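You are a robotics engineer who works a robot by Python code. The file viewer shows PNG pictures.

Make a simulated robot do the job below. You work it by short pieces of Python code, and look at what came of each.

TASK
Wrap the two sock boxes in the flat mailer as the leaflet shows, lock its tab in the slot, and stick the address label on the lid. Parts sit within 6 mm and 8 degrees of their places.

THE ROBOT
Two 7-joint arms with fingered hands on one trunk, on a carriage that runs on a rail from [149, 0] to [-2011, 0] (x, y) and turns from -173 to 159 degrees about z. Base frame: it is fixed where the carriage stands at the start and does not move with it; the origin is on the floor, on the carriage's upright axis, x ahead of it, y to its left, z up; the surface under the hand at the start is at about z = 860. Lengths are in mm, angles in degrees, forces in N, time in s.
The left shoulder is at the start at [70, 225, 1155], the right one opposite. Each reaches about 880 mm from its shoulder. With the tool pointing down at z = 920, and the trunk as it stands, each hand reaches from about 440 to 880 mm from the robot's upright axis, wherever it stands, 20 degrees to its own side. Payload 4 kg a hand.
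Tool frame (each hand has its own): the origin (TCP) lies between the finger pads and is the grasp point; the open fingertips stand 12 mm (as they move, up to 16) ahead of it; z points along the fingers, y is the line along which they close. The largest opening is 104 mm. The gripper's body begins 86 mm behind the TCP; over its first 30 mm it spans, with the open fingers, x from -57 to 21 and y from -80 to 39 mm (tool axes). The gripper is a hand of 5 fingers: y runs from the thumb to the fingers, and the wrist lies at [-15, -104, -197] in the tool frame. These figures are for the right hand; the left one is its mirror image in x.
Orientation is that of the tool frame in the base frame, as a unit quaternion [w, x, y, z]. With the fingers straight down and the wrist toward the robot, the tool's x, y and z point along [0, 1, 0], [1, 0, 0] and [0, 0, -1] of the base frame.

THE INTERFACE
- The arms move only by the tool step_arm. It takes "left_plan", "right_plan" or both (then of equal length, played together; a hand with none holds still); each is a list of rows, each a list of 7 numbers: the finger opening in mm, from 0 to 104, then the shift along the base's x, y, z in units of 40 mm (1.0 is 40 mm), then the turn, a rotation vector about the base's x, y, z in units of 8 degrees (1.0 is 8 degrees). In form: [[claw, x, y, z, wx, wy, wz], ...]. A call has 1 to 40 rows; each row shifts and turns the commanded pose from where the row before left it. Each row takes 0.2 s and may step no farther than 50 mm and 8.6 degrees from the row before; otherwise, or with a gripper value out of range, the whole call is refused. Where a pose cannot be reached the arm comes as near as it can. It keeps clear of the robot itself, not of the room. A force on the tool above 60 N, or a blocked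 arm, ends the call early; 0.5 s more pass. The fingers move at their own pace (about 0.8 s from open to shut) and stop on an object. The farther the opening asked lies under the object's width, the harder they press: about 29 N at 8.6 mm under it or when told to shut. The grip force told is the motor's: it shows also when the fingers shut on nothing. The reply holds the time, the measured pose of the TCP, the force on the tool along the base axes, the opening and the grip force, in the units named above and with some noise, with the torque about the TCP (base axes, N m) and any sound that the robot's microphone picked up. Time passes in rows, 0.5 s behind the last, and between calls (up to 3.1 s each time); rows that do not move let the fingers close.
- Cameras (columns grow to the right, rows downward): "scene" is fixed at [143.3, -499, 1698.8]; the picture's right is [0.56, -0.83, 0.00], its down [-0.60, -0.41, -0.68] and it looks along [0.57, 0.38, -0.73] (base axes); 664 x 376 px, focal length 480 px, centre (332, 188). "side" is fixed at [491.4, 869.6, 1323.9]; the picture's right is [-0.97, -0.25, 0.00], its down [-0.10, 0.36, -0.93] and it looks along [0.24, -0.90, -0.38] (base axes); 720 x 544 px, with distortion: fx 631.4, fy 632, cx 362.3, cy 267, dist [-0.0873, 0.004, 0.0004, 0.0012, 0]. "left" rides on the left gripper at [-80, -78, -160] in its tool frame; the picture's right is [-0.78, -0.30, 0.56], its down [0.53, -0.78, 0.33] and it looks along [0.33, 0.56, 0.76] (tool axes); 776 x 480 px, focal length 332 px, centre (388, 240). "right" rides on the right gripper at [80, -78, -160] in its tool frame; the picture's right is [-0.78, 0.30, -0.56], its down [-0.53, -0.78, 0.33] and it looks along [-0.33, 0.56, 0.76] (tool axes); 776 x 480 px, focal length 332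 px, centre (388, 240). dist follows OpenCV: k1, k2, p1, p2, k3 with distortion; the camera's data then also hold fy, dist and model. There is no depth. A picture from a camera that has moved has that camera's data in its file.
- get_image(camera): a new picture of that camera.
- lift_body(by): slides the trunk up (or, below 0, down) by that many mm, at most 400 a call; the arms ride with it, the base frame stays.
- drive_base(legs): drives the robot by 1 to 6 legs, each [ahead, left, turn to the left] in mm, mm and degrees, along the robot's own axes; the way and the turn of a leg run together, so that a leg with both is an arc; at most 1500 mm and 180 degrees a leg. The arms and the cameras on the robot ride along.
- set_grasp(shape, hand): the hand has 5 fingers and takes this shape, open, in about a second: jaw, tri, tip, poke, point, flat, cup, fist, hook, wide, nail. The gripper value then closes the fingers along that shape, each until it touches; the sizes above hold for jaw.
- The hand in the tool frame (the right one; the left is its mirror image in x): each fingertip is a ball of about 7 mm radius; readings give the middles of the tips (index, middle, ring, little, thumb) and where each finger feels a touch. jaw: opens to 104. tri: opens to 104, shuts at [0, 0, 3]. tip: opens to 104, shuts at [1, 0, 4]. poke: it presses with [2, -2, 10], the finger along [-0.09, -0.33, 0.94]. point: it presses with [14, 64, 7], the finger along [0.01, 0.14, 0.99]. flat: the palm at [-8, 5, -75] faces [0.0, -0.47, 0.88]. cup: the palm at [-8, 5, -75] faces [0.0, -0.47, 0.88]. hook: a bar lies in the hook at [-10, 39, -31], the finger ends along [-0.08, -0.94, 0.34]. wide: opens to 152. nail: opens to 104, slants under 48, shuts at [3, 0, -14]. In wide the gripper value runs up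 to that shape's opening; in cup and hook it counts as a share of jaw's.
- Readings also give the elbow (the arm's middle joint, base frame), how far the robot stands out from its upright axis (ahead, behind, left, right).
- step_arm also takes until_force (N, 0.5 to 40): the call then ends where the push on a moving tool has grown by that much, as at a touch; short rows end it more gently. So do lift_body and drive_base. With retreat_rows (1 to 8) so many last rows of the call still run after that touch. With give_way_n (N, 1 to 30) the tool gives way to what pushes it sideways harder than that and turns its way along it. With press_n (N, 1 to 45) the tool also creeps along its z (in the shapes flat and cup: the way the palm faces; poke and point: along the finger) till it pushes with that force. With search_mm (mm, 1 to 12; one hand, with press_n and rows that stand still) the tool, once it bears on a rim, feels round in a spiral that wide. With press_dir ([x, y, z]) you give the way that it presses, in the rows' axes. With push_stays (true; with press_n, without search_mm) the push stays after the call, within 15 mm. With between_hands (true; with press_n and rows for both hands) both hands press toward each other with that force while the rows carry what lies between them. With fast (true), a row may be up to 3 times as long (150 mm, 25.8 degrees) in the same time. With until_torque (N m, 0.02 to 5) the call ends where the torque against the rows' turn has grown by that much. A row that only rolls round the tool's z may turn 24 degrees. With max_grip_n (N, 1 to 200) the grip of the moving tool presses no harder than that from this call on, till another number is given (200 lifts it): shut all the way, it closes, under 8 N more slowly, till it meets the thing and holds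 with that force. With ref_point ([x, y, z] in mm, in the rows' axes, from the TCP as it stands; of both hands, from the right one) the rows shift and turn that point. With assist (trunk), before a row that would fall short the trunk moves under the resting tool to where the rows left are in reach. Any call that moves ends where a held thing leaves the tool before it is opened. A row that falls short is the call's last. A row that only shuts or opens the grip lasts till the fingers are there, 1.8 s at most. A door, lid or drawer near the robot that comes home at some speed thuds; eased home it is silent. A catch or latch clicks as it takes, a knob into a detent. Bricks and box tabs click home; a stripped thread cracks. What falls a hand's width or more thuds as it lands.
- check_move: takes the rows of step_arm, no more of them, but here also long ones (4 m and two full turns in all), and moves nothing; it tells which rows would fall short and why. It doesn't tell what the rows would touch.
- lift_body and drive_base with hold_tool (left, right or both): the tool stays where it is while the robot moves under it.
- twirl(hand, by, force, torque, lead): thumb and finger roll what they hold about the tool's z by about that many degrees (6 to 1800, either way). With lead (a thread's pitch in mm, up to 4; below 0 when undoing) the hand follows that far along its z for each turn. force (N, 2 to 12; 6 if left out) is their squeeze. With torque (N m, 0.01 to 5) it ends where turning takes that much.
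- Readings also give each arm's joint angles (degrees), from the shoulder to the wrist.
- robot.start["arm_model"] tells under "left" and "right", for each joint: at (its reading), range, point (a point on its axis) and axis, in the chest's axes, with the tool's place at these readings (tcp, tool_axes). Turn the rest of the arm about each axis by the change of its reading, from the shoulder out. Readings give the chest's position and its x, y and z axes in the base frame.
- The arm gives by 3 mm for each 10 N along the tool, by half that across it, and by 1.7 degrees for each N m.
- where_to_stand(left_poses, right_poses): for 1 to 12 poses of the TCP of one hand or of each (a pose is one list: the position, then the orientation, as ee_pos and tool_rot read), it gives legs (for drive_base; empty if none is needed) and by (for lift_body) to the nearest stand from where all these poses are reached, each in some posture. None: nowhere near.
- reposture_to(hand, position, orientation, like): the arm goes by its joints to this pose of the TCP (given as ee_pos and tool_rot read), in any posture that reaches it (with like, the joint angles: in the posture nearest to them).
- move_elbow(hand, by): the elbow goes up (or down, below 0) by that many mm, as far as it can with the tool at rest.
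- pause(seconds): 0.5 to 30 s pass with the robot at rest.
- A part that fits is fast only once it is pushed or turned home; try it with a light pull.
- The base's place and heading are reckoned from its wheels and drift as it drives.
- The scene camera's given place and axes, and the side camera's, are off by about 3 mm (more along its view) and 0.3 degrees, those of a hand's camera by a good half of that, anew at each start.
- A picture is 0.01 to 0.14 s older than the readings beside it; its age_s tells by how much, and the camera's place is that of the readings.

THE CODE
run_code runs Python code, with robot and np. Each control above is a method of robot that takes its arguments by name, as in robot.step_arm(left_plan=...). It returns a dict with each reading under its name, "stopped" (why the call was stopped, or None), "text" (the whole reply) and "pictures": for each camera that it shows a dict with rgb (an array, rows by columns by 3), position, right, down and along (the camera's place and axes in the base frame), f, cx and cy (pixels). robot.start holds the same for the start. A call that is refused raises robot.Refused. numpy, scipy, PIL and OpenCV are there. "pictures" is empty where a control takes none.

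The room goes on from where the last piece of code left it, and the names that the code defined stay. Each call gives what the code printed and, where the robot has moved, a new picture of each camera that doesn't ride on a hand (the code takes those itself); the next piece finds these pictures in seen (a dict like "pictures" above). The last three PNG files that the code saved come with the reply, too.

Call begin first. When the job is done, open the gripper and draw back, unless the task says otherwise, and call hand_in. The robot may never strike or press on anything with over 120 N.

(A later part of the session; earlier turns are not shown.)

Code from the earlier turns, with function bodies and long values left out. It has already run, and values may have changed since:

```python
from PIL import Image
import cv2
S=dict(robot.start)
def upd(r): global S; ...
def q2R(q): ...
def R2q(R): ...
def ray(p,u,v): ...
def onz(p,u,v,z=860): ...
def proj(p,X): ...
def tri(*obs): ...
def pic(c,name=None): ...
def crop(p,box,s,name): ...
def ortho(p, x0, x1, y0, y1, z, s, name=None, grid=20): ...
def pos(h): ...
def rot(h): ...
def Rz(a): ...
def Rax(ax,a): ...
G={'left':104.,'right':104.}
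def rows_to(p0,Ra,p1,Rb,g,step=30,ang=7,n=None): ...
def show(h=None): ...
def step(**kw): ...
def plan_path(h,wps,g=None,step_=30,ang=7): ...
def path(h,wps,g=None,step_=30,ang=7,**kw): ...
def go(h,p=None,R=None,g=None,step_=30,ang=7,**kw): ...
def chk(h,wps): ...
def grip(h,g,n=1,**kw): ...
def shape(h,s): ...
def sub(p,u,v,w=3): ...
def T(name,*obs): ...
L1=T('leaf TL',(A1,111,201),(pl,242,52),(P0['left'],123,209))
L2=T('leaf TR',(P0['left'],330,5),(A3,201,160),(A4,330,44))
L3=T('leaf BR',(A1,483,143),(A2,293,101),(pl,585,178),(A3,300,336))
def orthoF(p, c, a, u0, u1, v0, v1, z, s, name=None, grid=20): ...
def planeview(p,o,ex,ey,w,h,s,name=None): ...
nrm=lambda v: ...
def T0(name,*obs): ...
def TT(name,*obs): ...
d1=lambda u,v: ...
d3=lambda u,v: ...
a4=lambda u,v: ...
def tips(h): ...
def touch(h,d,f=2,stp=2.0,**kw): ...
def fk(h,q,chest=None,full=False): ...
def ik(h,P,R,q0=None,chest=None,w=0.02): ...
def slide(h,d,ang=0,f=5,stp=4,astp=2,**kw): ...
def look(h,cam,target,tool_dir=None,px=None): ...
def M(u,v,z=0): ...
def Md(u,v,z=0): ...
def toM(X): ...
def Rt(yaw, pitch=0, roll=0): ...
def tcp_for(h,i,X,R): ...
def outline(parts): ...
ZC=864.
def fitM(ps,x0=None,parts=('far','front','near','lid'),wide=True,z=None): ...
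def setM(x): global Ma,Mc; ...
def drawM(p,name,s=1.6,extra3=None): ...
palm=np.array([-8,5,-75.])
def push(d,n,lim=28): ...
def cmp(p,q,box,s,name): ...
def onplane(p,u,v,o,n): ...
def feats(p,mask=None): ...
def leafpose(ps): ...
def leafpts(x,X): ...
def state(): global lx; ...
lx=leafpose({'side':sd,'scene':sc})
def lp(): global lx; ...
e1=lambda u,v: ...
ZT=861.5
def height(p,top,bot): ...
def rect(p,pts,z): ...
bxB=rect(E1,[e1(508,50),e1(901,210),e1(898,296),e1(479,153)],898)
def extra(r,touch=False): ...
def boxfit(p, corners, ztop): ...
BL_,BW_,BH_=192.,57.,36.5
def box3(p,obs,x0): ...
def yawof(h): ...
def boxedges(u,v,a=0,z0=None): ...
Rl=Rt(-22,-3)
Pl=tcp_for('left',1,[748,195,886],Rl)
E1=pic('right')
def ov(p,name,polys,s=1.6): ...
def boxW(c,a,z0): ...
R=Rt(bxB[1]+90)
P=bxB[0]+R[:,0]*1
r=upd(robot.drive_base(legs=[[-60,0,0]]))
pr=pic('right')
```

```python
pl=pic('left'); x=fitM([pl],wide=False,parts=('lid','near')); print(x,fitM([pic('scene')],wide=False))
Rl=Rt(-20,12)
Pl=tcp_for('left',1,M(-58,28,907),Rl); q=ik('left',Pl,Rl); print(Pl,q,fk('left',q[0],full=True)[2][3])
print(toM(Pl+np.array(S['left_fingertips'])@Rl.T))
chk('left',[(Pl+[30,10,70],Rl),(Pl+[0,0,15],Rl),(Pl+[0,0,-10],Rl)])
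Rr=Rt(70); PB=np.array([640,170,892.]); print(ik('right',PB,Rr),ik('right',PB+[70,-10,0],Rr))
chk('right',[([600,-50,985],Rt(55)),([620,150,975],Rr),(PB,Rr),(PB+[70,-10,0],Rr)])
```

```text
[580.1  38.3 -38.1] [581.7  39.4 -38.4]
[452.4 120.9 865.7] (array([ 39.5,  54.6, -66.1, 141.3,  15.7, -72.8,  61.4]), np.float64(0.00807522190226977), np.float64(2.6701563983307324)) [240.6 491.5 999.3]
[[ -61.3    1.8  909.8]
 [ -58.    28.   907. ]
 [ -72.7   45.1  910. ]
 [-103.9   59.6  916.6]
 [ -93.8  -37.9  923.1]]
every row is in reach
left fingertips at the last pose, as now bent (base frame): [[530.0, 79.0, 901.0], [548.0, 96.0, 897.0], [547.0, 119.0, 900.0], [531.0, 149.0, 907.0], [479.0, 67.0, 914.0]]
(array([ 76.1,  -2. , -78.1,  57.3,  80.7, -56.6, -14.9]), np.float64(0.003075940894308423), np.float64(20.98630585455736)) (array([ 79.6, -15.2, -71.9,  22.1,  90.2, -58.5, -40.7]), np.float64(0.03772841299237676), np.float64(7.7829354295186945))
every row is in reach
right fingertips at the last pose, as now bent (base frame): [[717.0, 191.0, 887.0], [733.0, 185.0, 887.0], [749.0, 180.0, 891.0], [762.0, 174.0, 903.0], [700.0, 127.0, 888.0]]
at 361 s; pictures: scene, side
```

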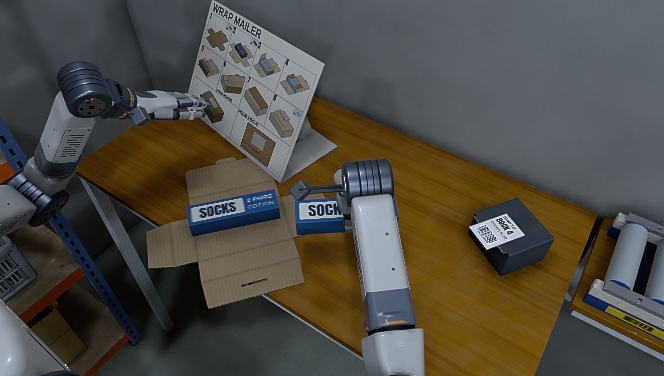

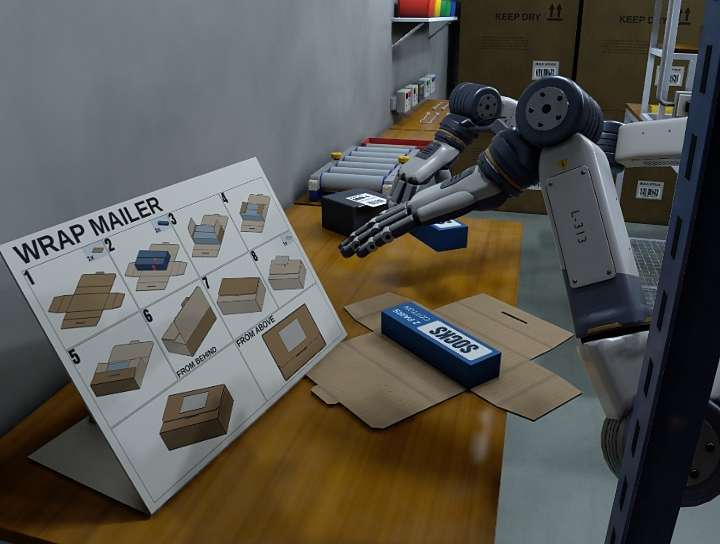

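```python
la=-5.2+lx[5]; print('leaflet normal',la)
edge=np.array([754.,163.]); n2=np.array([np.cos(np.radians(la)),np.sin(np.radians(la))])
cB=edge-n2*(96+8); print(cB,toM(np.array([*cB,0])))
Rr=Rt(la+90)
go('left',[560,300,1070],Rt(0,5),step_=20); print(S['left_elbow'],S['stands out'])
PB=np.array([*cB,882.])+Rr[:,0]*2
wp=[([600,-50,985],Rt(55)),(PB+[-15,0,70],Rr),(PB+[0,0,14],Rr)]
chk('right',wp)
path('right',wp,step_=18,ang=5)
touch('right',[0,0,-18],2.5,1)
pr=pic('right','a')
```

```text
leaflet normal -11.055560729247103
[651.9 182.9] [-30.5 158.1   0. ]
[280.9, 491.8, 1042.4] [697.0, 2263.0, 573.0, 528.0]
every row is in reach
right fingertips at the last pose, as now bent (base frame): [[649.0, 216.0, 892.0], [666.0, 213.0, 892.0], [683.0, 209.0, 896.0], [697.0, 205.0, 908.0], [643.0, 150.0, 893.0]]
   > stopped in row 17 (right hand): the force on the tool changed by as much as was asked; the commanded pose now lies on the row's line, as far along as the tool got
touch: stopped in row 17 (right hand): the force on the tool changed by as much as was asked; the commanded pose now lies on the row's line, as far along as the tool got [649.7 185.3 881.6] F [0.5, -0.2, 0.8]
at 374 s; pictures: scene, side, a.png
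```

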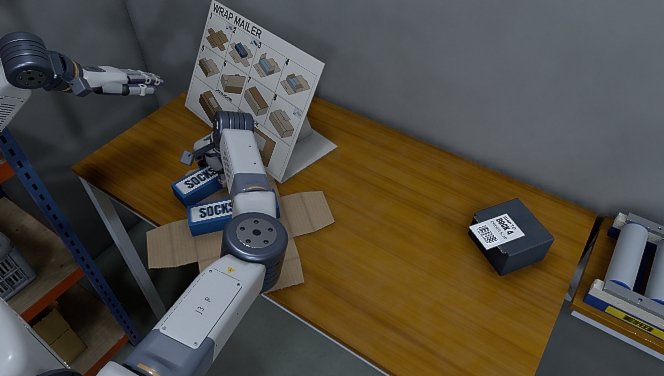

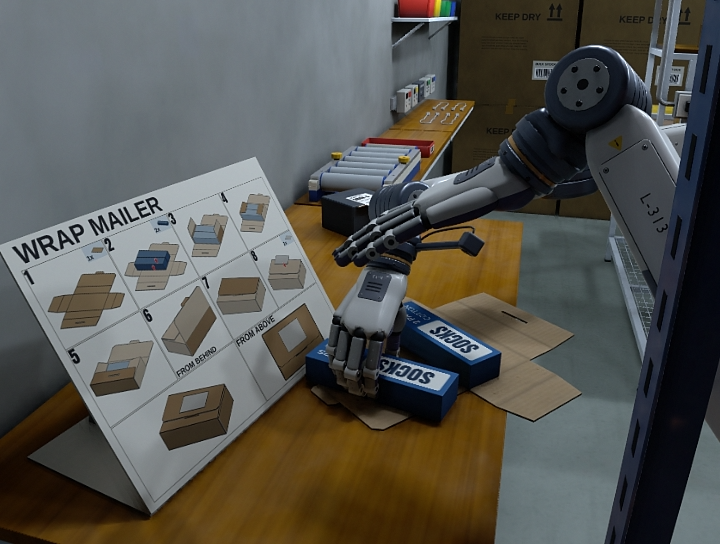

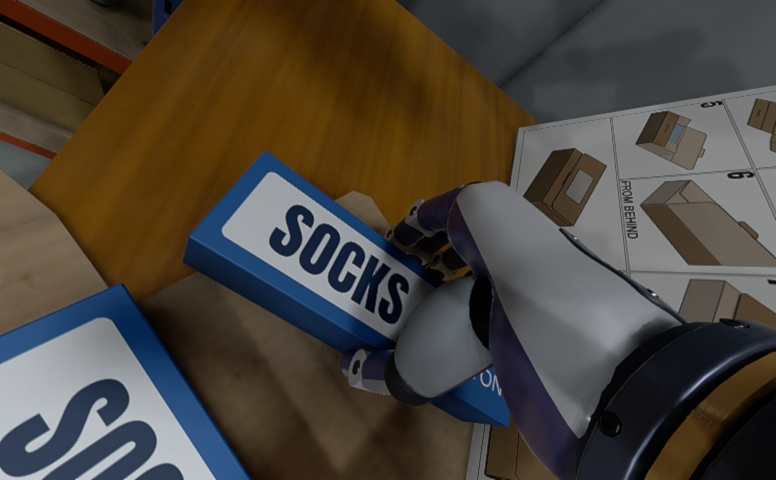

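```python
r=upd(robot.move_elbow(hand='left',by=-50)); extra(r); print(S['left_elbow'],S['stands out'])
grip('right',85,1); grip('right',85,1)
go('right',pos('right')+[-10,0,60],step_=12)
go('right',[590,-40,1000],Rt(30),step_=20)
r=upd(robot.drive_base(legs=[[-130,0,0]])); extra(r); print(S['robot x, y, heading'],S['stands out'])
shape('right','flat')
pr=pic('right'); pl=pic('left'); x=fitM([pr,pl],wide=False); print(x); setM(x)
ov(pl,'a',boxW(cB,la,ZC)+boxedges(0,30),1.4)
Rf=Rt(-5,24); Pp=M(-15,25,901)-Rf@palm
print(Pp,ik('right',Pp,Rf), (Pp+np.array(S['right_fingertips'])@Rf.T),'cam',Pp+Rf@np.array([80,-78,-160]))
Rl=Rt(-25,5); Pl=tcp_for('left',1,[*(cB-n2*112),882],Rl); q=ik('left',Pl,Rl); print(Pl,q,fk('left',q[0],full=True)[2][3],'cam',Pl+Rl@np.array([-80,-78,-160]),Pl+np.array(S['left_fingertips'])@Rl.T)
```

```text
[306.7, 443.8, 995.7] [684.0, 2263.0, 521.0, 287.0]
[-98.3, -0.6, 0.0] [639.0, 2133.0, 520.0, 468.0]
[578.7  40.7 -38.7]
[609.2  75.3 830.5] (array([ 59.6,  -1.3, -76.7,  63.3,  -2.8, -68.6,  80.4]), np.float64(0.002832605008700528), np.float64(21.653950011420182)) [[687.1  80.8 889.8]
 [694.8  57.3 885. ]
 [684.3  36.8 888.5]
 [658.1  16.2 889.9]
 [643.5 119.6 893.4]] cam [480.4 166.9 944.9]
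[442.8 238.2 853.2] (array([ 44.8,  62.1, -56.5, 113.7,  51.9, -51.7,  26.2]), np.float64(0.0008162414512775609), np.float64(30.321106257965)) [ 100.9  517.3 1044.3] cam [ 325.9  204.4 1005.8] [[522.1 187.3 886.2]
 [542.  204.4 882. ]
 [543.3 226.8 886. ]
 [531.2 258.2 895.6]
 [473.  179.7 904.6]]
at 384 s; pictures: scene, side, a.png
```

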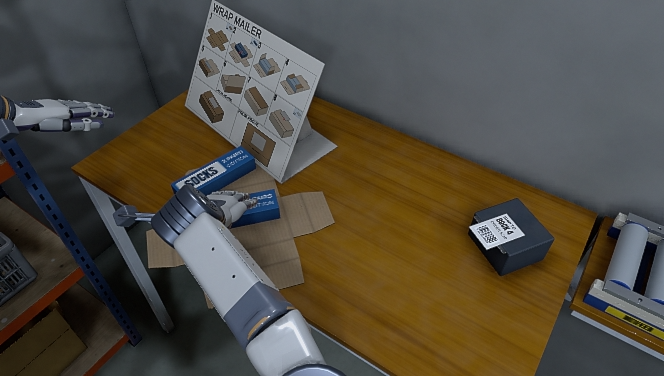

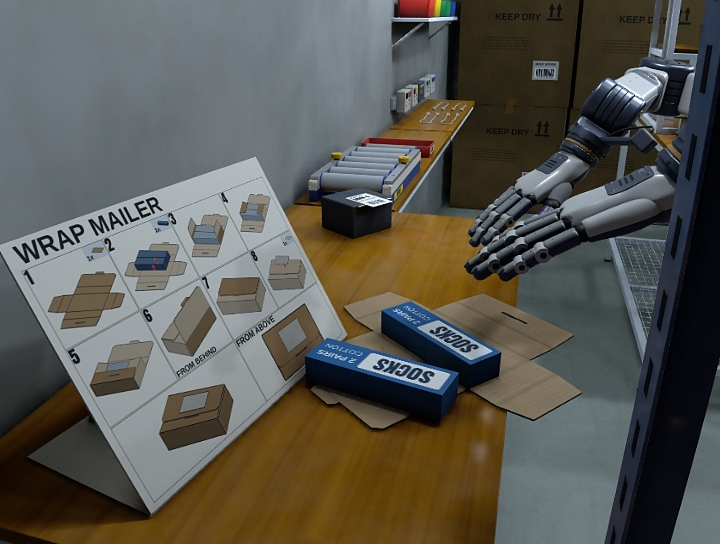

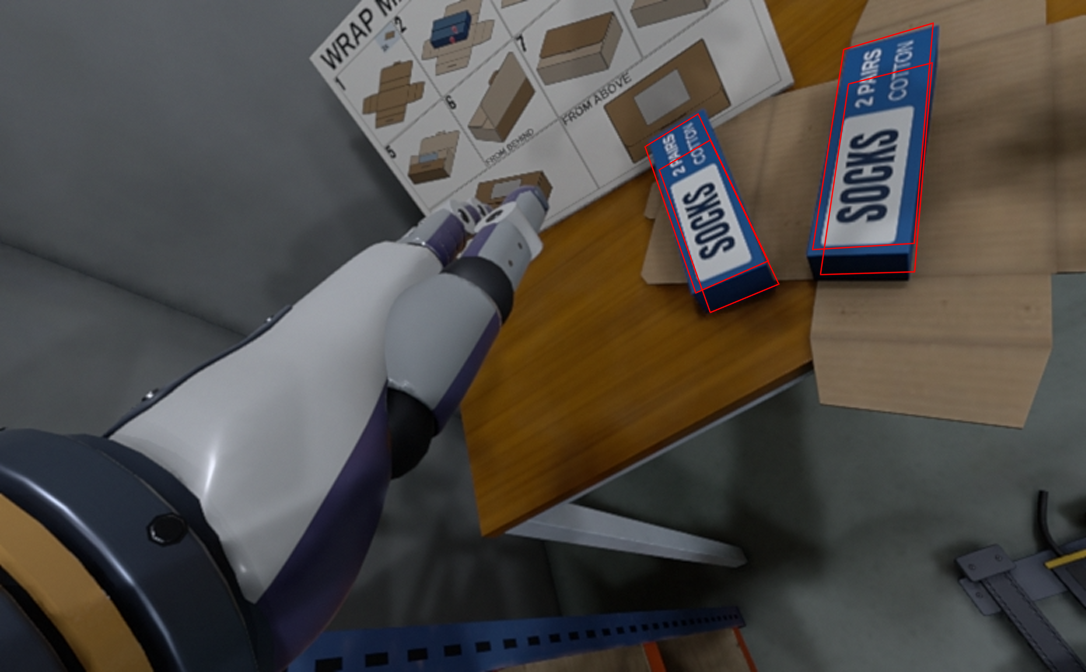

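```python
Rf=Rt(32,24); Pp=M(15,27,901)-Rf@palm
print(Pp,ik('right',Pp,Rf), (Pp+np.array(S['right_fingertips'])@Rf.T),'cam',Pp+Rf@np.array([80,-78,-160]))
path('right',[(Pp+[-10,-30,90],Rf),(Pp+[0,0,30],Rf)],step_=20,ang=5)
r=step(right_plan=[[104,0,0,-3/40,0,0,0]]*5)
r=step(right_plan=[[104,0,0,0,0,0,0]]*12,press_n=25,press_dir=[0,0,-1],push_stays=True); extra(r,True)
Rl=Rt(-11,10); Pl=tcp_for('left',1,[*(cB-n2*114),884],Rl)
path('left',[(Pl+[0,20,110],Rl),(Pl+[-5,0,0],Rl)],step_=15,ang=5); print(S['left_elbow'],S['stands out'])
lp()
touch('left',[*(n2*32),0],2.5,1.5); lp()
for k in range(4):
    push([*(n2*2.5),0],1); lp()
    if np.linalg.norm(S['left_mean force'])>13: break
pl=pic('left','a')
```

```text
[625.1  73.  830.5] (array([ 59.2,  10.1, -71. ,  64.4,  26.4, -31.6,  36. ]), np.float64(0.0006872364827040772), np.float64(33.141879666218856)) [[684.  124.2 889.8]
 [704.3 110.1 885. ]
 [708.3  87.3 888.5]
 [699.8  55.1 889.9]
 [625.8 129.  893.4]] cam [467.1  68.6 944.9]
   > right_still pressing with: 25
   > right_touch: [-, -, -, -, [23.9, 6.5, -66.0]]
[68.2, 437.4, 910.4] [820.0, 2132.0, 513.0, 344.0]
n [691, 291] shift BR [-68.9 -19.    0.1] rot [-0.01, 0.01, -5.92] corners BR,BL,backR,backL [[730.8, 50.0, 866.6], [815.0, 461.5, 866.5], [926.2, 11.7, 862.1], [1010.1, 423.2, 862.0]]
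   > stopped in row 14 (left hand): the force on the tool changed by as much as was asked; the commanded pose now lies on the row's line, as far along as the tool got
touch: stopped in row 14 (left hand): the force on the tool changed by as much as was asked; the commanded pose now lies on the row's line, as far along as the tool got [452.9 209.3 844.5] F [-0.6, 0.4, 1.0]
n [679, 281] shift BR [-69.  -19.    1.1] rot [0.05, 0.34, -5.94] corners BR,BL,backR,backL [[730.7, 50.0, 867.5], [815.0, 461.5, 867.6], [926.1, 11.6, 861.9], [1010.1, 423.1, 861.9]]
[454.7 208.7 846.5] [-3.75, -0.04, 1.02] [623.8  74.2 836.6] [3.33, -0.72, 24.24]
n [653, 277] shift BR [-69.2 -18.9   2.1] rot [0.1, 0.64, -5.97] corners BR,BL,backR,backL [[730.5, 50.1, 868.6], [815.0, 461.6, 868.7], [925.8, 11.6, 861.9], [1010.0, 423.1, 861.9]]
[456.7 208.4 846.1] [-6.28, 0.49, 1.75] [623.8  74.1 836.8] [3.45, -0.35, 23.57]
n [652, 295] shift BR [-68.9 -18.9   2.8] rot [0.15, 0.85, -5.94] corners BR,BL,backR,backL [[730.7, 50.0, 869.3], [815.1, 461.5, 869.5], [926.0, 11.7, 861.9], [1010.1, 423.2, 862.0]]
[457.7 207.4 845. ] [-7.75, 0.78, 0.75] [623.7  74.2 836.9] [4.79, -0.31, 23.42]
n [616, 273] shift BR [-69. -19.   4.] rot [0.18, 1.17, -6.0] corners BR,BL,backR,backL [[730.7, 50.0, 870.5], [815.4, 461.4, 870.5], [925.9, 11.4, 861.9], [1010.3, 422.8, 861.9]]
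[459.2 208.7 845.6] [-10.09, 2.88, 0.37] [622.7  75.2 837.1] [4.79, -0.83, 23.62]
n [674, 309] shift BR [-68.7 -19.2   4.8] rot [0.22, 1.43, -5.99] corners BR,BL,backR,backL [[730.9, 49.8, 871.3], [815.7, 461.2, 871.4], [926.1, 11.2, 861.8], [1010.5, 422.6, 861.8]]
at 404 s; pictures: scene, side, a.png
```

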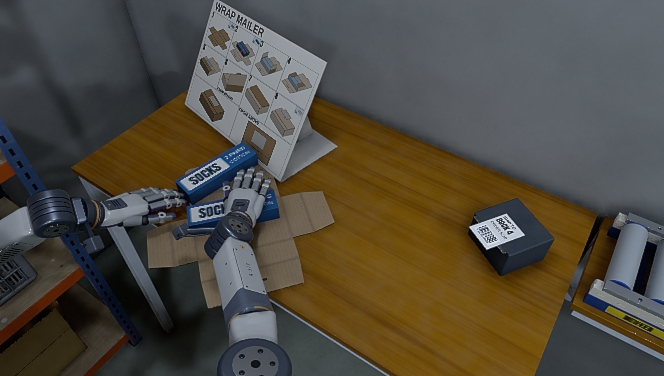

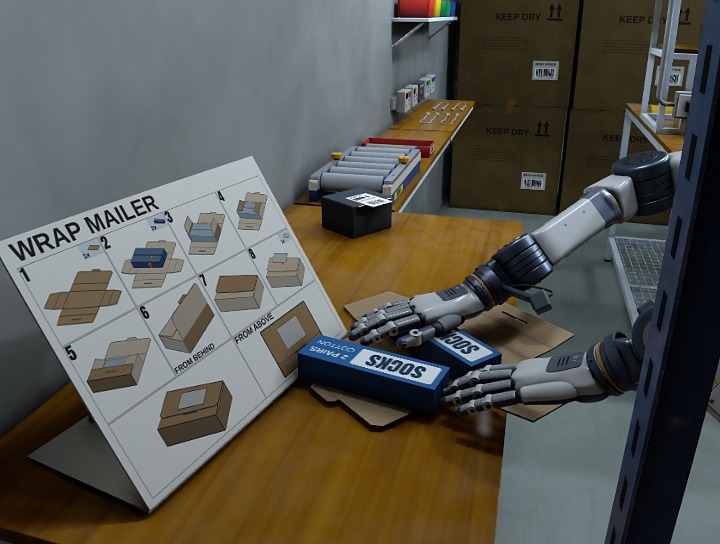

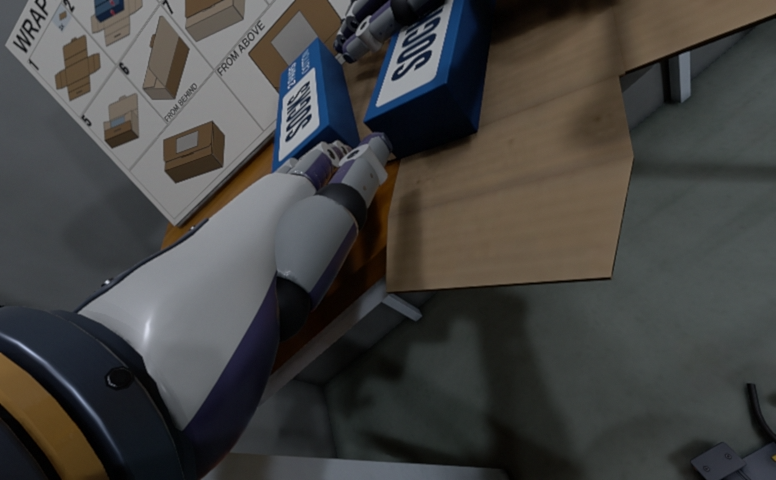

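```python
r=step(left_plan=[[104,-3/40,0.6/40,0,0,0,0]]*4+[[104,-8/40,0,8/40,0,0,0]]*2+[[104,0,0,0,0,0,0]]*2)
lp()
r=step(right_plan=[[104,0,0,5/40,0,0,0]]*6+[[104,0,-10/40,15/40,0,0,0]]*4)
lp()
go('right',[540,-150,1000],Rt(30))
path('left',[([450,210,980],Rt(0,15)),([560,200,1150],Rt(0,25))],step_=20,ang=5)
shape('left','jaw')
print(S['left_elbow'],S['stands out'])
r=upd(robot.drive_base(legs=[[180,0,0]])); extra(r); print(S['robot x, y, heading'],S['stands out'])
top=leafpts(lx,[L2+(L1-L2)*0.35])[0]; print('top',top)
R=Rt(la,20); print(ik('left',top,R))
show()
```

```text
n [686, 280] shift BR [-69.  -18.9   0.1] rot [0.01, 0.01, -6.09] corners BR,BL,backR,backL [[730.7, 50.0, 866.6], [816.1, 461.3, 866.6], [926.0, 11.1, 862.0], [1011.1, 422.4, 862.1]]
n [668, 285] shift BR [-69.  -18.9   0.1] rot [0.01, 0.0, -6.08] corners BR,BL,backR,backL [[730.7, 50.0, 866.6], [816.1, 461.3, 866.6], [926.0, 11.1, 862.1], [1011.1, 422.4, 862.1]]
  pos err [ 0.5 -0.4  3.2]
[255.4, 361.6, 1030.8] [751.0, 2132.0, 436.0, 515.0]
[80.8, -0.2, -0.2] [750.0, 2312.0, 436.0, 514.0]
top [ 907.5  162.2 1127.8]
(array([ 90.5,  21.1, -64. ,  52. ,  56.6, -56. ,  19. ]), np.float64(0.0005329361875400905), np.float64(44.12861785561563))
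left pos [ 733.8  199.9 1154.5] F [-0.4, -0.2, 0.0] T [-0.01, 0.0, 0.03] gap 103.6 gf 0.2 J [62.7, 25.1, -24.5, 106.4, 23.1, -95.7, 28.9]
right pos [ 718.6 -149.2 1001.7] F [0.0, -1.2, -0.7] T [-0.01, -0.02, -0.02] gap 0.0 gf 0.1 J [101.1, 42.9, -98.7, 92.0, 84.5, -53.9, 22.9]
at 419 s; pictures: scene, side
```

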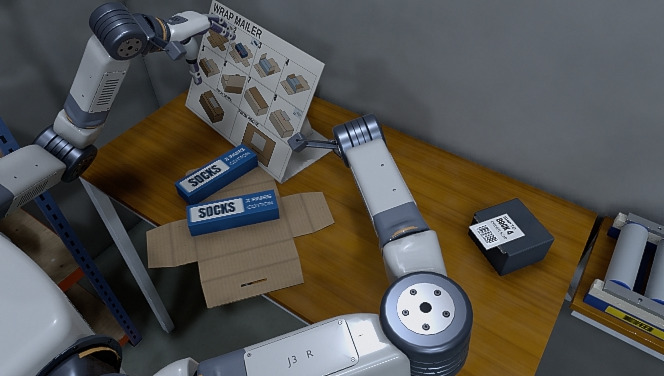

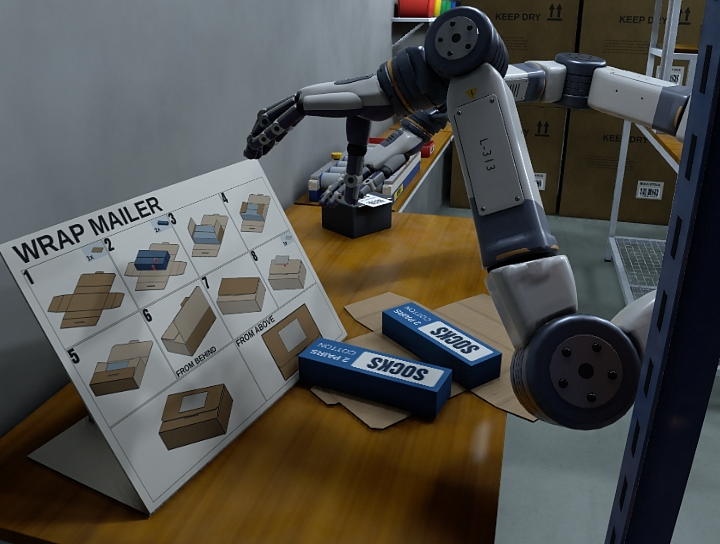

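```python
Rf=Rt(76,21); Pp=np.array([703,170,902.])-Rf@palm
print(Pp,ik('right',Pp,Rf), (Pp+np.array(S['right_fingertips'])@Rf.T),'cam',Pp+Rf@np.array([80,-78,-160]))
wp=[([660,-20,960],Rt(60,15)),(Pp+[-25,-10,90],Rf),(Pp+[0,0,32],Rf)]
Rl=Rt(la,10); grip('left',60,1)
Pl=tcp_for('left',1,top+[16,8,-20],Rl); print(Pl,ik('left',Pl,Rl))
path('left',[(Pl+[-60,10,70],Rl),(Pl+[0,0,50],Rl),(Pl,Rl)],step_=15,ang=5); show('left')
chk('right',wp)
path('right',wp,step_=20,ang=5)
r=step(right_plan=[[104,0,0,-3/40,0,0,0]]*5)
r=step(right_plan=[[104,0,0,0,0,0,0]]*14,press_n=35,press_dir=[0,0,-1],push_stays=True); extra(r,True)
show('right'); lp()
```

```text
[700.6 193.5 830.2] (array([ 60.7,  -0.5, -68.1,  53.1,  91.6, -39.9, -46.1]), np.float64(0.0026983632893749767), np.float64(22.496397280626795)) [[708.2 274.7 887.9]
 [733.4 279.1 887.1]
 [752.9 265.3 887.9]
 [767.7 235.4 890.6]
 [669.3 239.  894.8]] cam [591.5  86.5 951.6]
[ 885.   166.4 1104.8] (array([ 93.3,  20.7, -68.7,  49.5,  64.3, -63.7,  17. ]), np.float64(0.0008183936517536377), np.float64(43.66795050039608))
left pos [ 885.6  165.9 1104.5] F [0.4, 1.1, 0.5] T [-0.01, 0.0, -0.03] gap 59.4 gf 0.0 J [80.7, 9.9, -28.3, 49.7, 31.8, -76.5, 4.9]
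every row is in reach
right fingertips at the last pose, as now bent (base frame): [[708.0, 276.0, 920.0], [733.0, 281.0, 919.0], [752.0, 267.0, 920.0], [767.0, 237.0, 923.0], [669.0, 240.0, 926.0]]
   > right_still pressing with: 35
   > right_touch: [-, -, -, -, [30.5, 26.3, -55.8]]
right pos [698.8 197.9 839. ] F [-2.8, -0.7, 36.3] T [0.08, 0.76, -0.06] gap 0.0 gf 0.0 J [66.9, 0.4, -80.5, 52.0, 108.2, -33.6, -48.9]
n [563, 201] shift BR [-68.8 -18.9   1.3] rot [0.08, 0.42, -6.07] corners BR,BL,backR,backL [[730.8, 50.0, 867.8], [816.1, 461.4, 867.9], [926.1, 11.2, 861.9], [1011.1, 422.5, 862.0]]
at 434 s; pictures: scene, side
```

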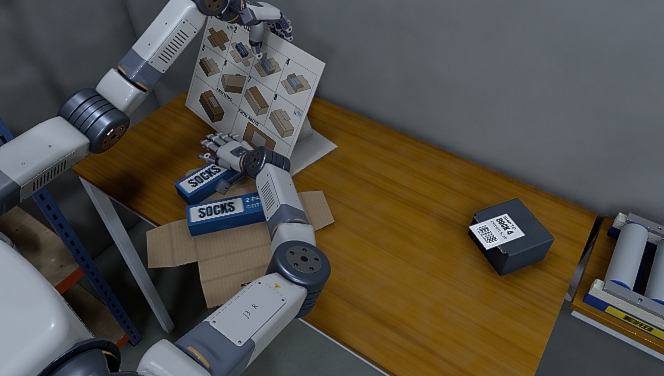

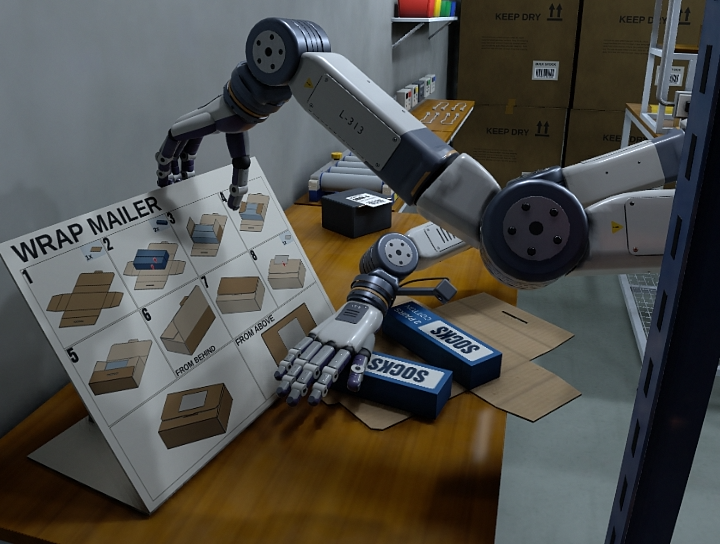

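```python
touch('left',[*(-n2*18),0],1.5,1.5); lp()
def rock(n,lim=22,d=4):
    for k in range(n):
        r=step(left_plan=[[G['left'],*(-n2*d/40),0.55*d/40,0,0,0]]+[[G['left'],0,0,0,0,0,0]]*2)
        print(pos('left'),S['left_mean force'],pos('right'),S['right_mean force']); lp()
        if np.linalg.norm(S['left_mean force'])>lim or r['stopped']: break
rock(5)
```

```text
> stopped in row 4 (left hand): the force on the tool changed by as much as was asked; the commanded pose now lies on the row's line, as far along as the tool got
touch: stopped in row 4 (left hand): the force on the tool changed by as much as was asked; the commanded pose now lies on the row's line, as far along as the tool got [ 877.7  165.2 1109.5] F [2.1, -1.0, 1.0]
n [567, 170] shift BR [-68.9 -19.    2.2] rot [0.07, 0.6, -6.06] corners BR,BL,backR,backL [[730.8, 50.0, 868.6], [816.0, 461.3, 868.5], [926.0, 11.2, 862.0], [1010.9, 422.5, 861.9]]
[ 878.   165.3 1108.2] [8.02, -0.8, -0.11] [700.8 198.6 837.8] [-0.79, -0.63, 36.19]
n [568, 181] shift BR [-69.  -19.    2.6] rot [0.08, 0.7, -6.06] corners BR,BL,backR,backL [[730.7, 50.0, 869.1], [816.0, 461.3, 869.0], [926.0, 11.2, 862.2], [1010.9, 422.5, 862.0]]
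[ 875.8  165.5 1111.2] [14.6, -0.58, 0.05] [699.3 198.6 838.7] [-0.87, 0.39, 36.76]
n [556, 187] shift BR [-69.3 -19.    5.2] rot [-0.37, 0.6, -6.1] corners BR,BL,backR,backL [[730.4, 50.0, 871.7], [815.8, 461.3, 868.3], [925.6, 11.0, 865.3], [1010.8, 422.3, 862.0]]
[ 871.6  167.8 1116.2] [21.41, 0.05, 2.67] [698.4 198.8 842.5] [-7.45, -2.06, 37.7]
n [512, 149] shift BR [-72.  -20.9  10.8] rot [-1.47, -0.03, -6.91] corners BR,BL,backR,backL [[727.7, 48.0, 877.3], [819.0, 457.9, 866.7], [922.4, 6.2, 873.7], [1013.4, 416.1, 863.1]]
[ 869.   168.4 1117.3] [22.9, -0.59, 4.03] [698.  199.1 841.1] [-7.22, -1.81, 36.65]
n [530, 156] shift BR [-74.6 -21.4  13.4] rot [-1.86, -0.19, -7.21] corners BR,BL,backR,backL [[725.1, 47.6, 879.9], [818.6, 456.9, 866.7], [919.6, 4.8, 877.1], [1012.8, 414.1, 863.9]]
at 440 s; pictures: scene, side
```

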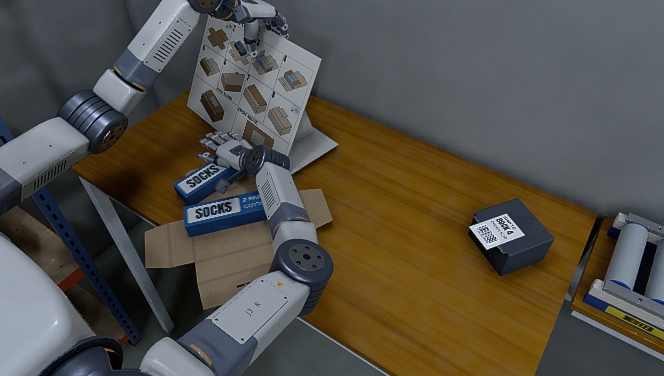

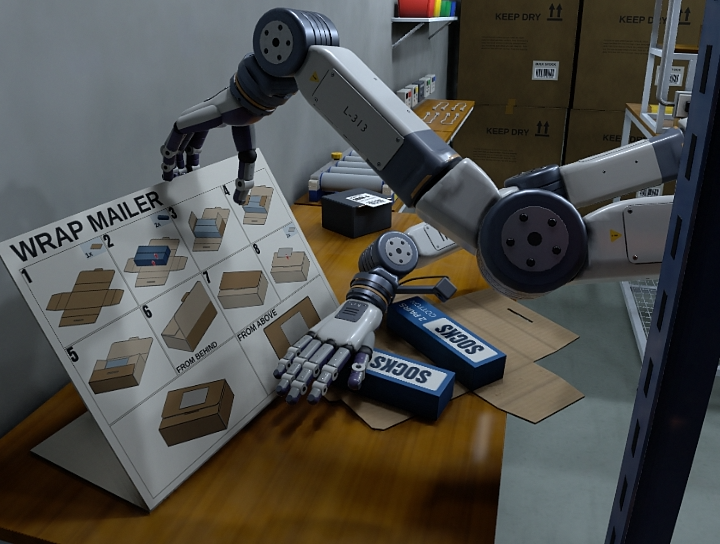

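```python
r=step(left_plan=[[G['left'],*(n2*3/40),-1.6/40,0,0,0]]*7+[[G['left'],*(n2*4/40),0,0,0,0]]*2+[[G['left'],0,0,12/40,0,0,0]]*5)
r=step(right_plan=[[104,0,0,5/40,0,0,0]]*6+[[104,-5/40,-5/40,15/40,0,0,0]]*4)
lp()
go('left',[740,200,1160],Rt(0,25),step_=20)
path('right',[([660,-20,970],Rt(60,15)),([680,-130,1000],Rt(30))],step_=20,ang=5)
r=upd(robot.drive_base(legs=[[-180,0,0]])); extra(r); print(S['robot x, y, heading'],S['stands out'])
shape('left','flat')
go('left',[470,240,1020],Rt(-5,15),step_=20); print(S['left_elbow'],S['stands out'])
pr=pic('right'); pl=pic('left'); x=fitM([pr,pl],wide=False); print(x); setM(x)
def rel():
    global lx
    sc=pic('scene'); sd=pic('side'); lx=leafpose({'side':sd,'scene':sc})
    x=fitM([sc,sd],wide=False)
    ca,sa=np.cos(np.radians(x[2])),np.sin(np.radians(x[2])); d=leafpts(lx,[L3])[0][:2]-x[:2]
    print('mailer',x,'BR in mailer',round(d[0]*ca+d[1]*sa,1),round(-d[0]*sa+d[1]*ca,1),'rel angle',round(lx[5]-(x[2]+32.25),2))
rel()
ov(pl,'a',boxW(cB,la,ZC)+boxedges(0,30),1.4)
```

```text
n [527, 187] shift BR [-73.  -21.3   0. ] rot [-0.0, -0.03, -7.16] corners BR,BL,backR,backL [[726.7, 47.7, 866.5], [819.8, 457.3, 866.6], [921.2, 5.1, 862.1], [1014.0, 414.8, 862.2]]
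[-96.8, -0.2, 0.3] [711.0, 2133.0, 430.0, 521.0]
[161.6, 416.2, 948.1] [711.0, 2133.0, 493.0, 521.0]
[572.9  40.5 -39.9]
n [612, 256] shift BR [-73.  -21.3  -0. ] rot [0.02, -0.02, -7.16] corners BR,BL,backR,backL [[726.7, 47.7, 866.5], [819.8, 457.3, 866.6], [921.2, 5.2, 862.0], [1014.0, 414.8, 862.2]]
mailer [574.3  39.6 -39.7] BR in mailer 112.1 103.6 rel angle 0.27
at 457 s; pictures: scene, side, a.png
```

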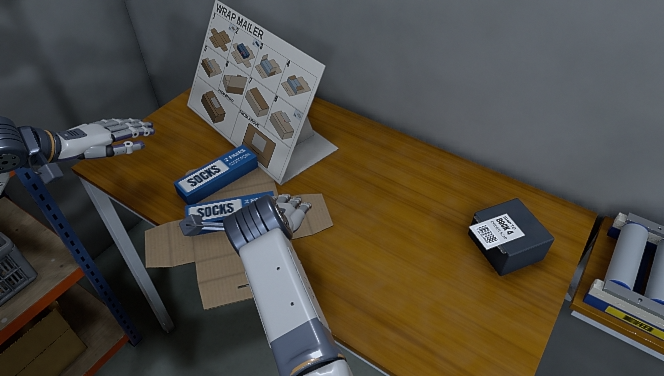

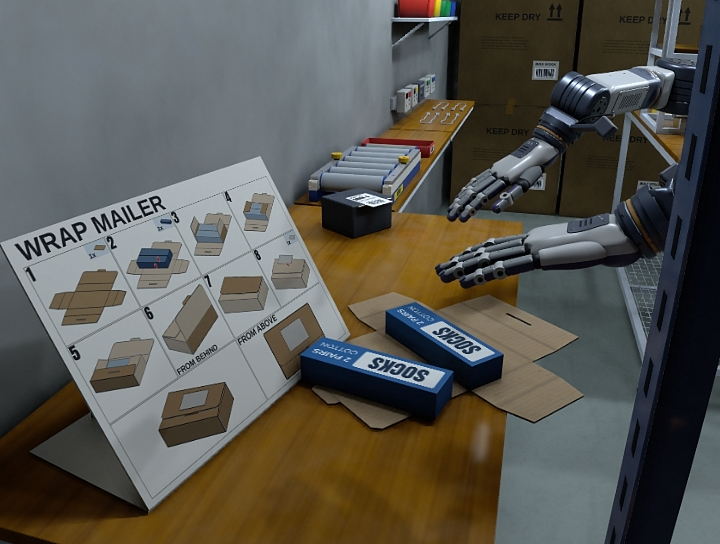

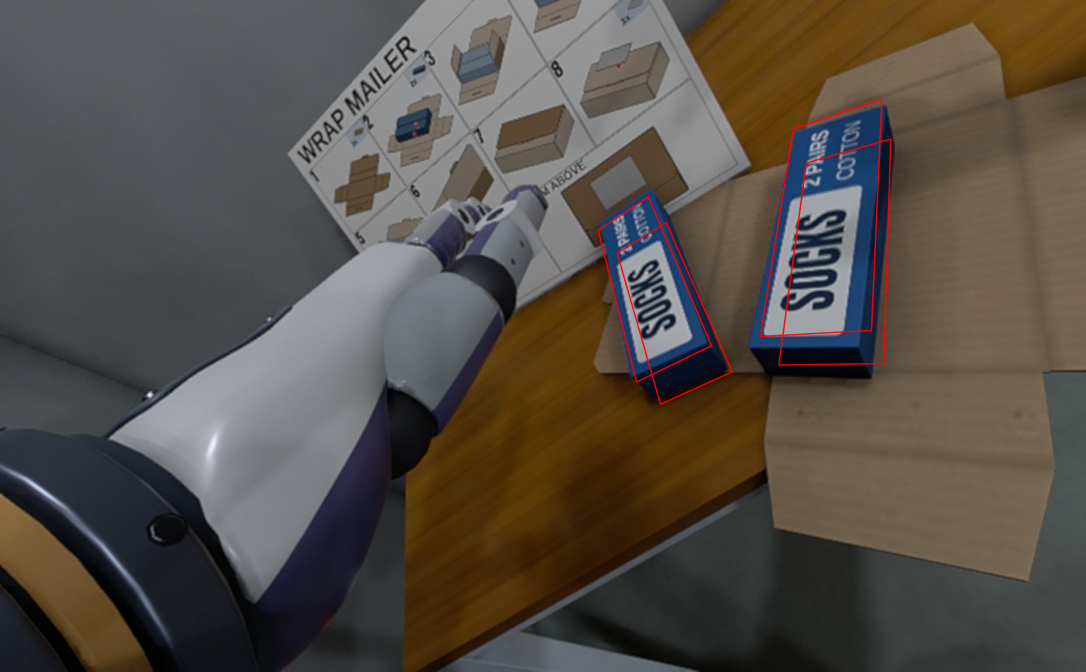

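```python
la=-5.2+lx[5]; n2=np.array([np.cos(np.radians(la)),np.sin(np.radians(la))])
Rf=Rt(32,24); Pp=M(12,30,901)-Rf@palm
path('right',[(Pp+[-10,-30,90],Rf),(Pp+[0,0,30],Rf)],step_=20,ang=5)
r=step(right_plan=[[104,0,0,-3/40,0,0,0]]*5)
r=step(right_plan=[[104,0,0,0,0,0,0]]*14,press_n=32,press_dir=[0,0,-1],push_stays=True); extra(r,True)
Rl=Rt(-11,10); Pl=np.array([450,210,845.])-np.array([*n2,0])*14
path('left',[(Pl+[0,20,110],Rl),(Pl,Rl)],step_=15,ang=5); print(S['left_elbow'],S['stands out']); show()
rel()
def nudge(d,hold=0,**kw):
    v=np.array([*n2,0])*d/40
    r=step(left_plan=[[104,*v,0,0,0]]+[[104,0,0,0,0,0,0]]*hold+[[104,*(-v),0,0,0]],**kw); show(); rel()
nudge(26,1)
```

```text
> right_still pressing with: 32
   > right_touch: [-, -, -, -, [24.7, 5.6, -66.9]]
[62.0, 412.2, 888.1] [815.0, 2133.0, 488.0, 346.0]
left pos [440.3 215.9 843. ] F [-0.1, -0.5, -0.9] T [0.03, 0.03, 0.02] gap 96.1 gf 0.1 J [15.3, 34.3, -18.8, 119.2, 24.6, -73.3, 22.0]
right pos [619.1  78.2 835.6] F [5.2, -2.1, 32.5] T [0.4, 1.21, -0.02] gap 0.0 gf 0.1 J [71.3, 12.0, -92.2, 65.3, 27.3, -26.3, 58.9]
n [656, 254] shift BR [-73.1 -21.2  -0. ] rot [0.0, -0.03, -7.18] corners BR,BL,backR,backL [[726.6, 47.7, 866.5], [819.9, 457.3, 866.5], [921.1, 5.1, 862.1], [1014.1, 414.7, 862.1]]
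mailer [575.7  38.5 -39.3] BR in mailer 110.9 102.7 rel angle -0.17
left pos [440.1 214.3 844. ] F [-0.6, -1.0, 0.3] T [0.02, -0.02, -0.05] gap 96.1 gf 0.1 J [15.2, 34.4, -18.7, 119.2, 24.6, -73.1, 22.0]
right pos [617.8  80.9 835.7] F [1.4, 0.0, 31.7] T [0.29, 1.03, 0.04] gap 0.0 gf 0.0 J [71.2, 11.9, -92.1, 65.5, 26.8, -26.4, 59.0]
n [658, 241] shift BR [-73.  -22.    0.1] rot [-0.0, -0.01, -7.48] corners BR,BL,backR,backL [[726.7, 46.9, 866.6], [822.1, 456.0, 866.6], [921.0, 3.3, 862.1], [1016.1, 412.4, 862.1]]
mailer [575.8  38.4 -39.5] BR in mailer 111.0 102.6 rel angle -0.21
at 471 s; pictures: scene, side
```

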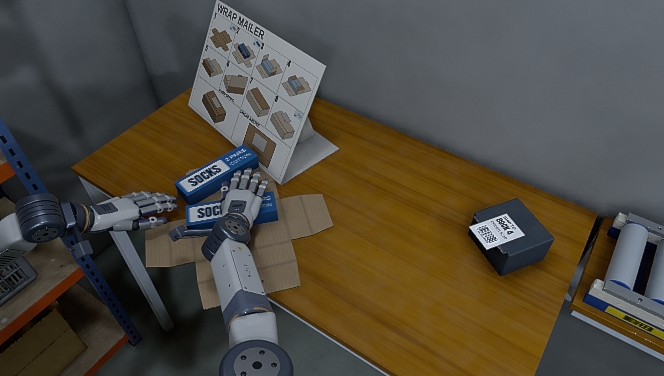

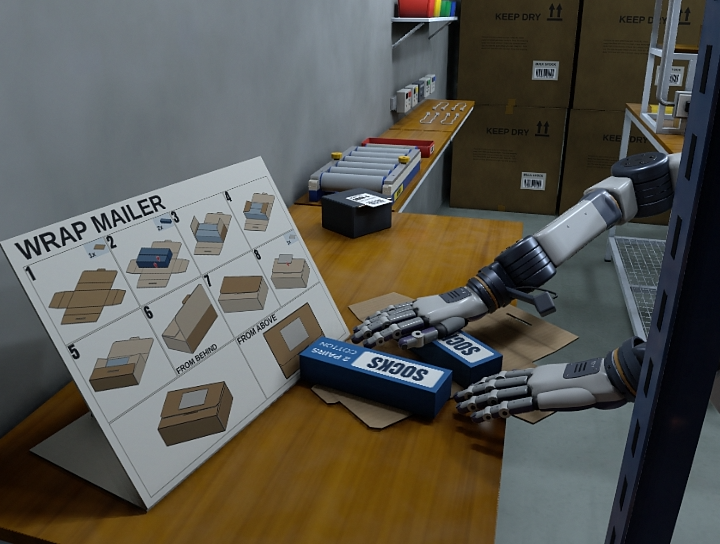

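```python
t2=np.array([-n2[1],n2[0]])
cB2=np.array([650,184.])
Rl=Rt(-8,5); Pl=tcp_for('left',1,[*(cB2+n2*12),908],Rl)
path('left',[(pos('left')+[0,15,60],Rl),(Pl+[0,0,20],Rl),(Pl+[0,0,5],Rl)],step_=15,ang=5); show()
r=step(left_plan=[[104,0,0,0,0,0,0]]*8,press_n=6,press_dir=[0,0,-1]); extra(r,True)
slide('left',[*(t2*120-n2*6),0],0,6,stp=6,press_dir=[0,0,-1])
r=step(left_plan=[[104,0,0,10/40,0,0,0]]*5)
print(S['left_elbow'],S['stands out'])
go('left',[480,300,960],Rt(0,10),step_=20); print(S['left_elbow'],S['stands out'])
rel()
pl=pic('left'); ov(pl,'a',boxW(cB2+t2*120-n2*6,la,ZT),1.4)
```

```text
left pos [554.6 186.8 880.6] F [0.6, -0.2, 0.1] T [-0.01, 0.03, 0.0] gap 96.1 gf 0.1 J [39.7, 23.2, -26.3, 94.5, 25.0, -80.0, 19.2]
right pos [617.6  78.9 833.7] F [3.1, -1.5, 31.9] T [0.27, 1.14, 0.01] gap 0.0 gf 0.1 J [71.3, 11.9, -92.2, 65.4, 27.0, -26.3, 58.9]
   > left_touch: [-, [11.3, 106.9, -17.2], [31.9, 97.4, -18.5], -, -]
   > right_still pressing with: 32
   > right_touch: [-, -, -, -, [24.4, 5.8, -67.7]]
left pos [575.4 303.3 876.1] F [0.9, -0.6, 4.3] T [-0.12, -0.32, -0.01] gap 96.1 gf 0.1 J [38.7, 32.3, -18.9, 86.2, 36.2, -72.2, 6.7]
[184.2, 403.4, 960.1] [813.0, 2133.0, 477.0, 345.0]
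[124.8, 434.7, 939.2] [813.0, 2133.0, 515.0, 345.0]
n [652, 253] shift BR [-73.1 -22.    0.1] rot [-0.02, -0.03, -7.62] corners BR,BL,backR,backL [[726.6, 47.0, 866.6], [822.9, 455.9, 866.5], [920.7, 2.9, 862.2], [1016.8, 411.8, 862.1]]
mailer [576.8  39.4 -40.1] BR in mailer 109.7 102.2 rel angle 0.21
at 486 s; pictures: scene, side, a.png
```

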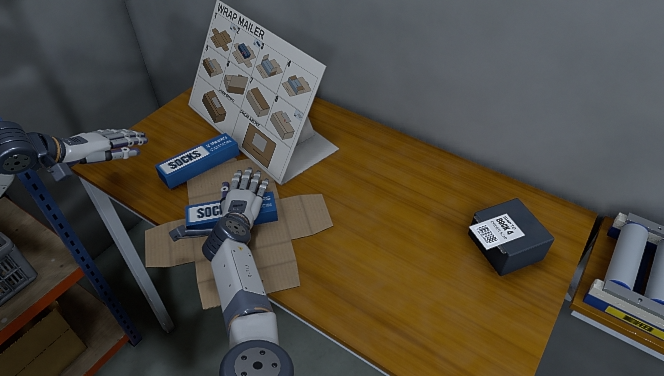

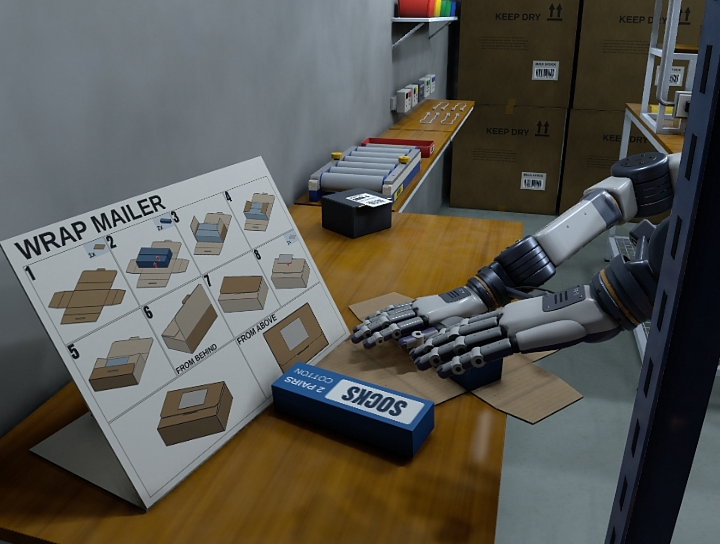

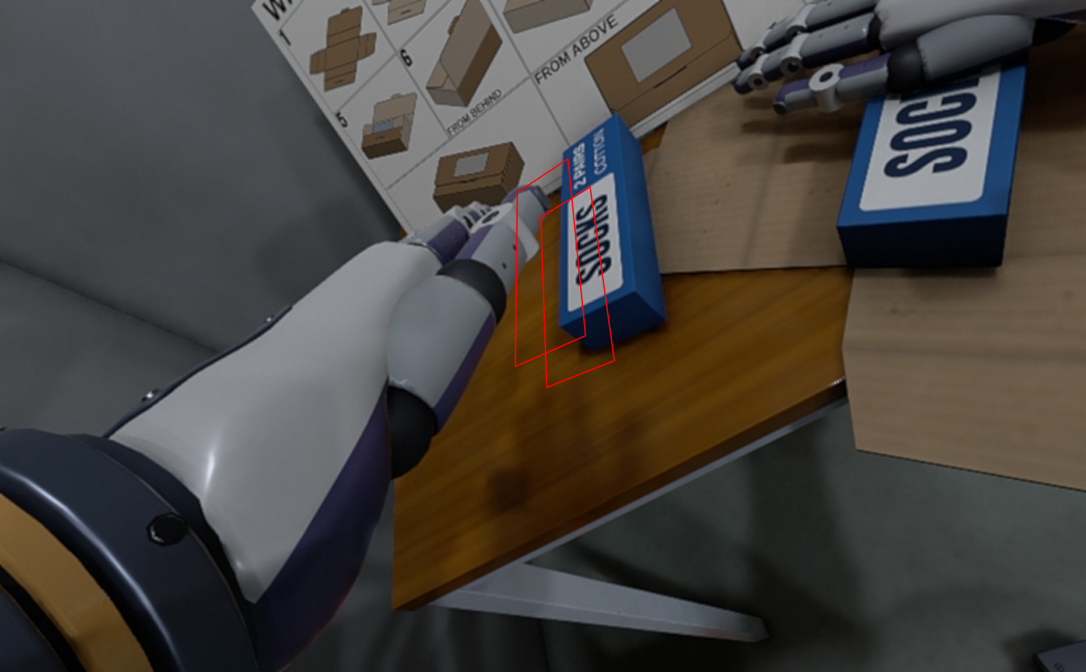

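```python
k=1.4
cB2,aB=rect(pl,[(559/k,327/k),(564/k,146/k),(617/k,113/k),(638/k,292/k)],899)
cB2=cB2[:2]
Rl=Rt(-10,8); Pl=tcp_for('left',1,[*(cB2+n2*10-t2*6),908],Rl)
path('left',[(Pl+[0,0,25],Rl),(Pl+[0,0,3],Rl)],step_=15,ang=5)
r=step(left_plan=[[104,0,0,0,0,0,0]]*8,press_n=9,press_dir=[0,0,-1]); extra(r,True)
slide('left',[*(t2*62-n2*4),0],0,9,stp=5,press_dir=[0,0,-1])
r=step(left_plan=[[104,0,0,10/40,0,0,0]]*5)
go('left',[480,320,960],Rt(0,10),step_=20); print(S['left_elbow'],S['stands out'])
pl=pic('left'); drawM(pl,'a',1.4)
```

```text
[676.3 254.  899. ] 196.5 56.2 -16.6 -15.3
   > left_touch: [[-11.9, 95.6, -20.1], [10.1, 107.2, -16.9], -, -, -]
   > right_still pressing with: 32
   > right_touch: [-, -, -, -, [23.9, 4.9, -67.4]]
left pos [590.6 310.1 865.7] F [-0.7, -2.2, 7.0] T [0.02, -0.74, -0.31] gap 95.8 gf 0.1 J [38.0, 32.9, -19.1, 82.8, 38.9, -64.3, 1.4]
[115.5, 452.1, 944.4] [811.0, 2133.0, 529.0, 345.0]
at 499 s; pictures: scene, side, a.png
```

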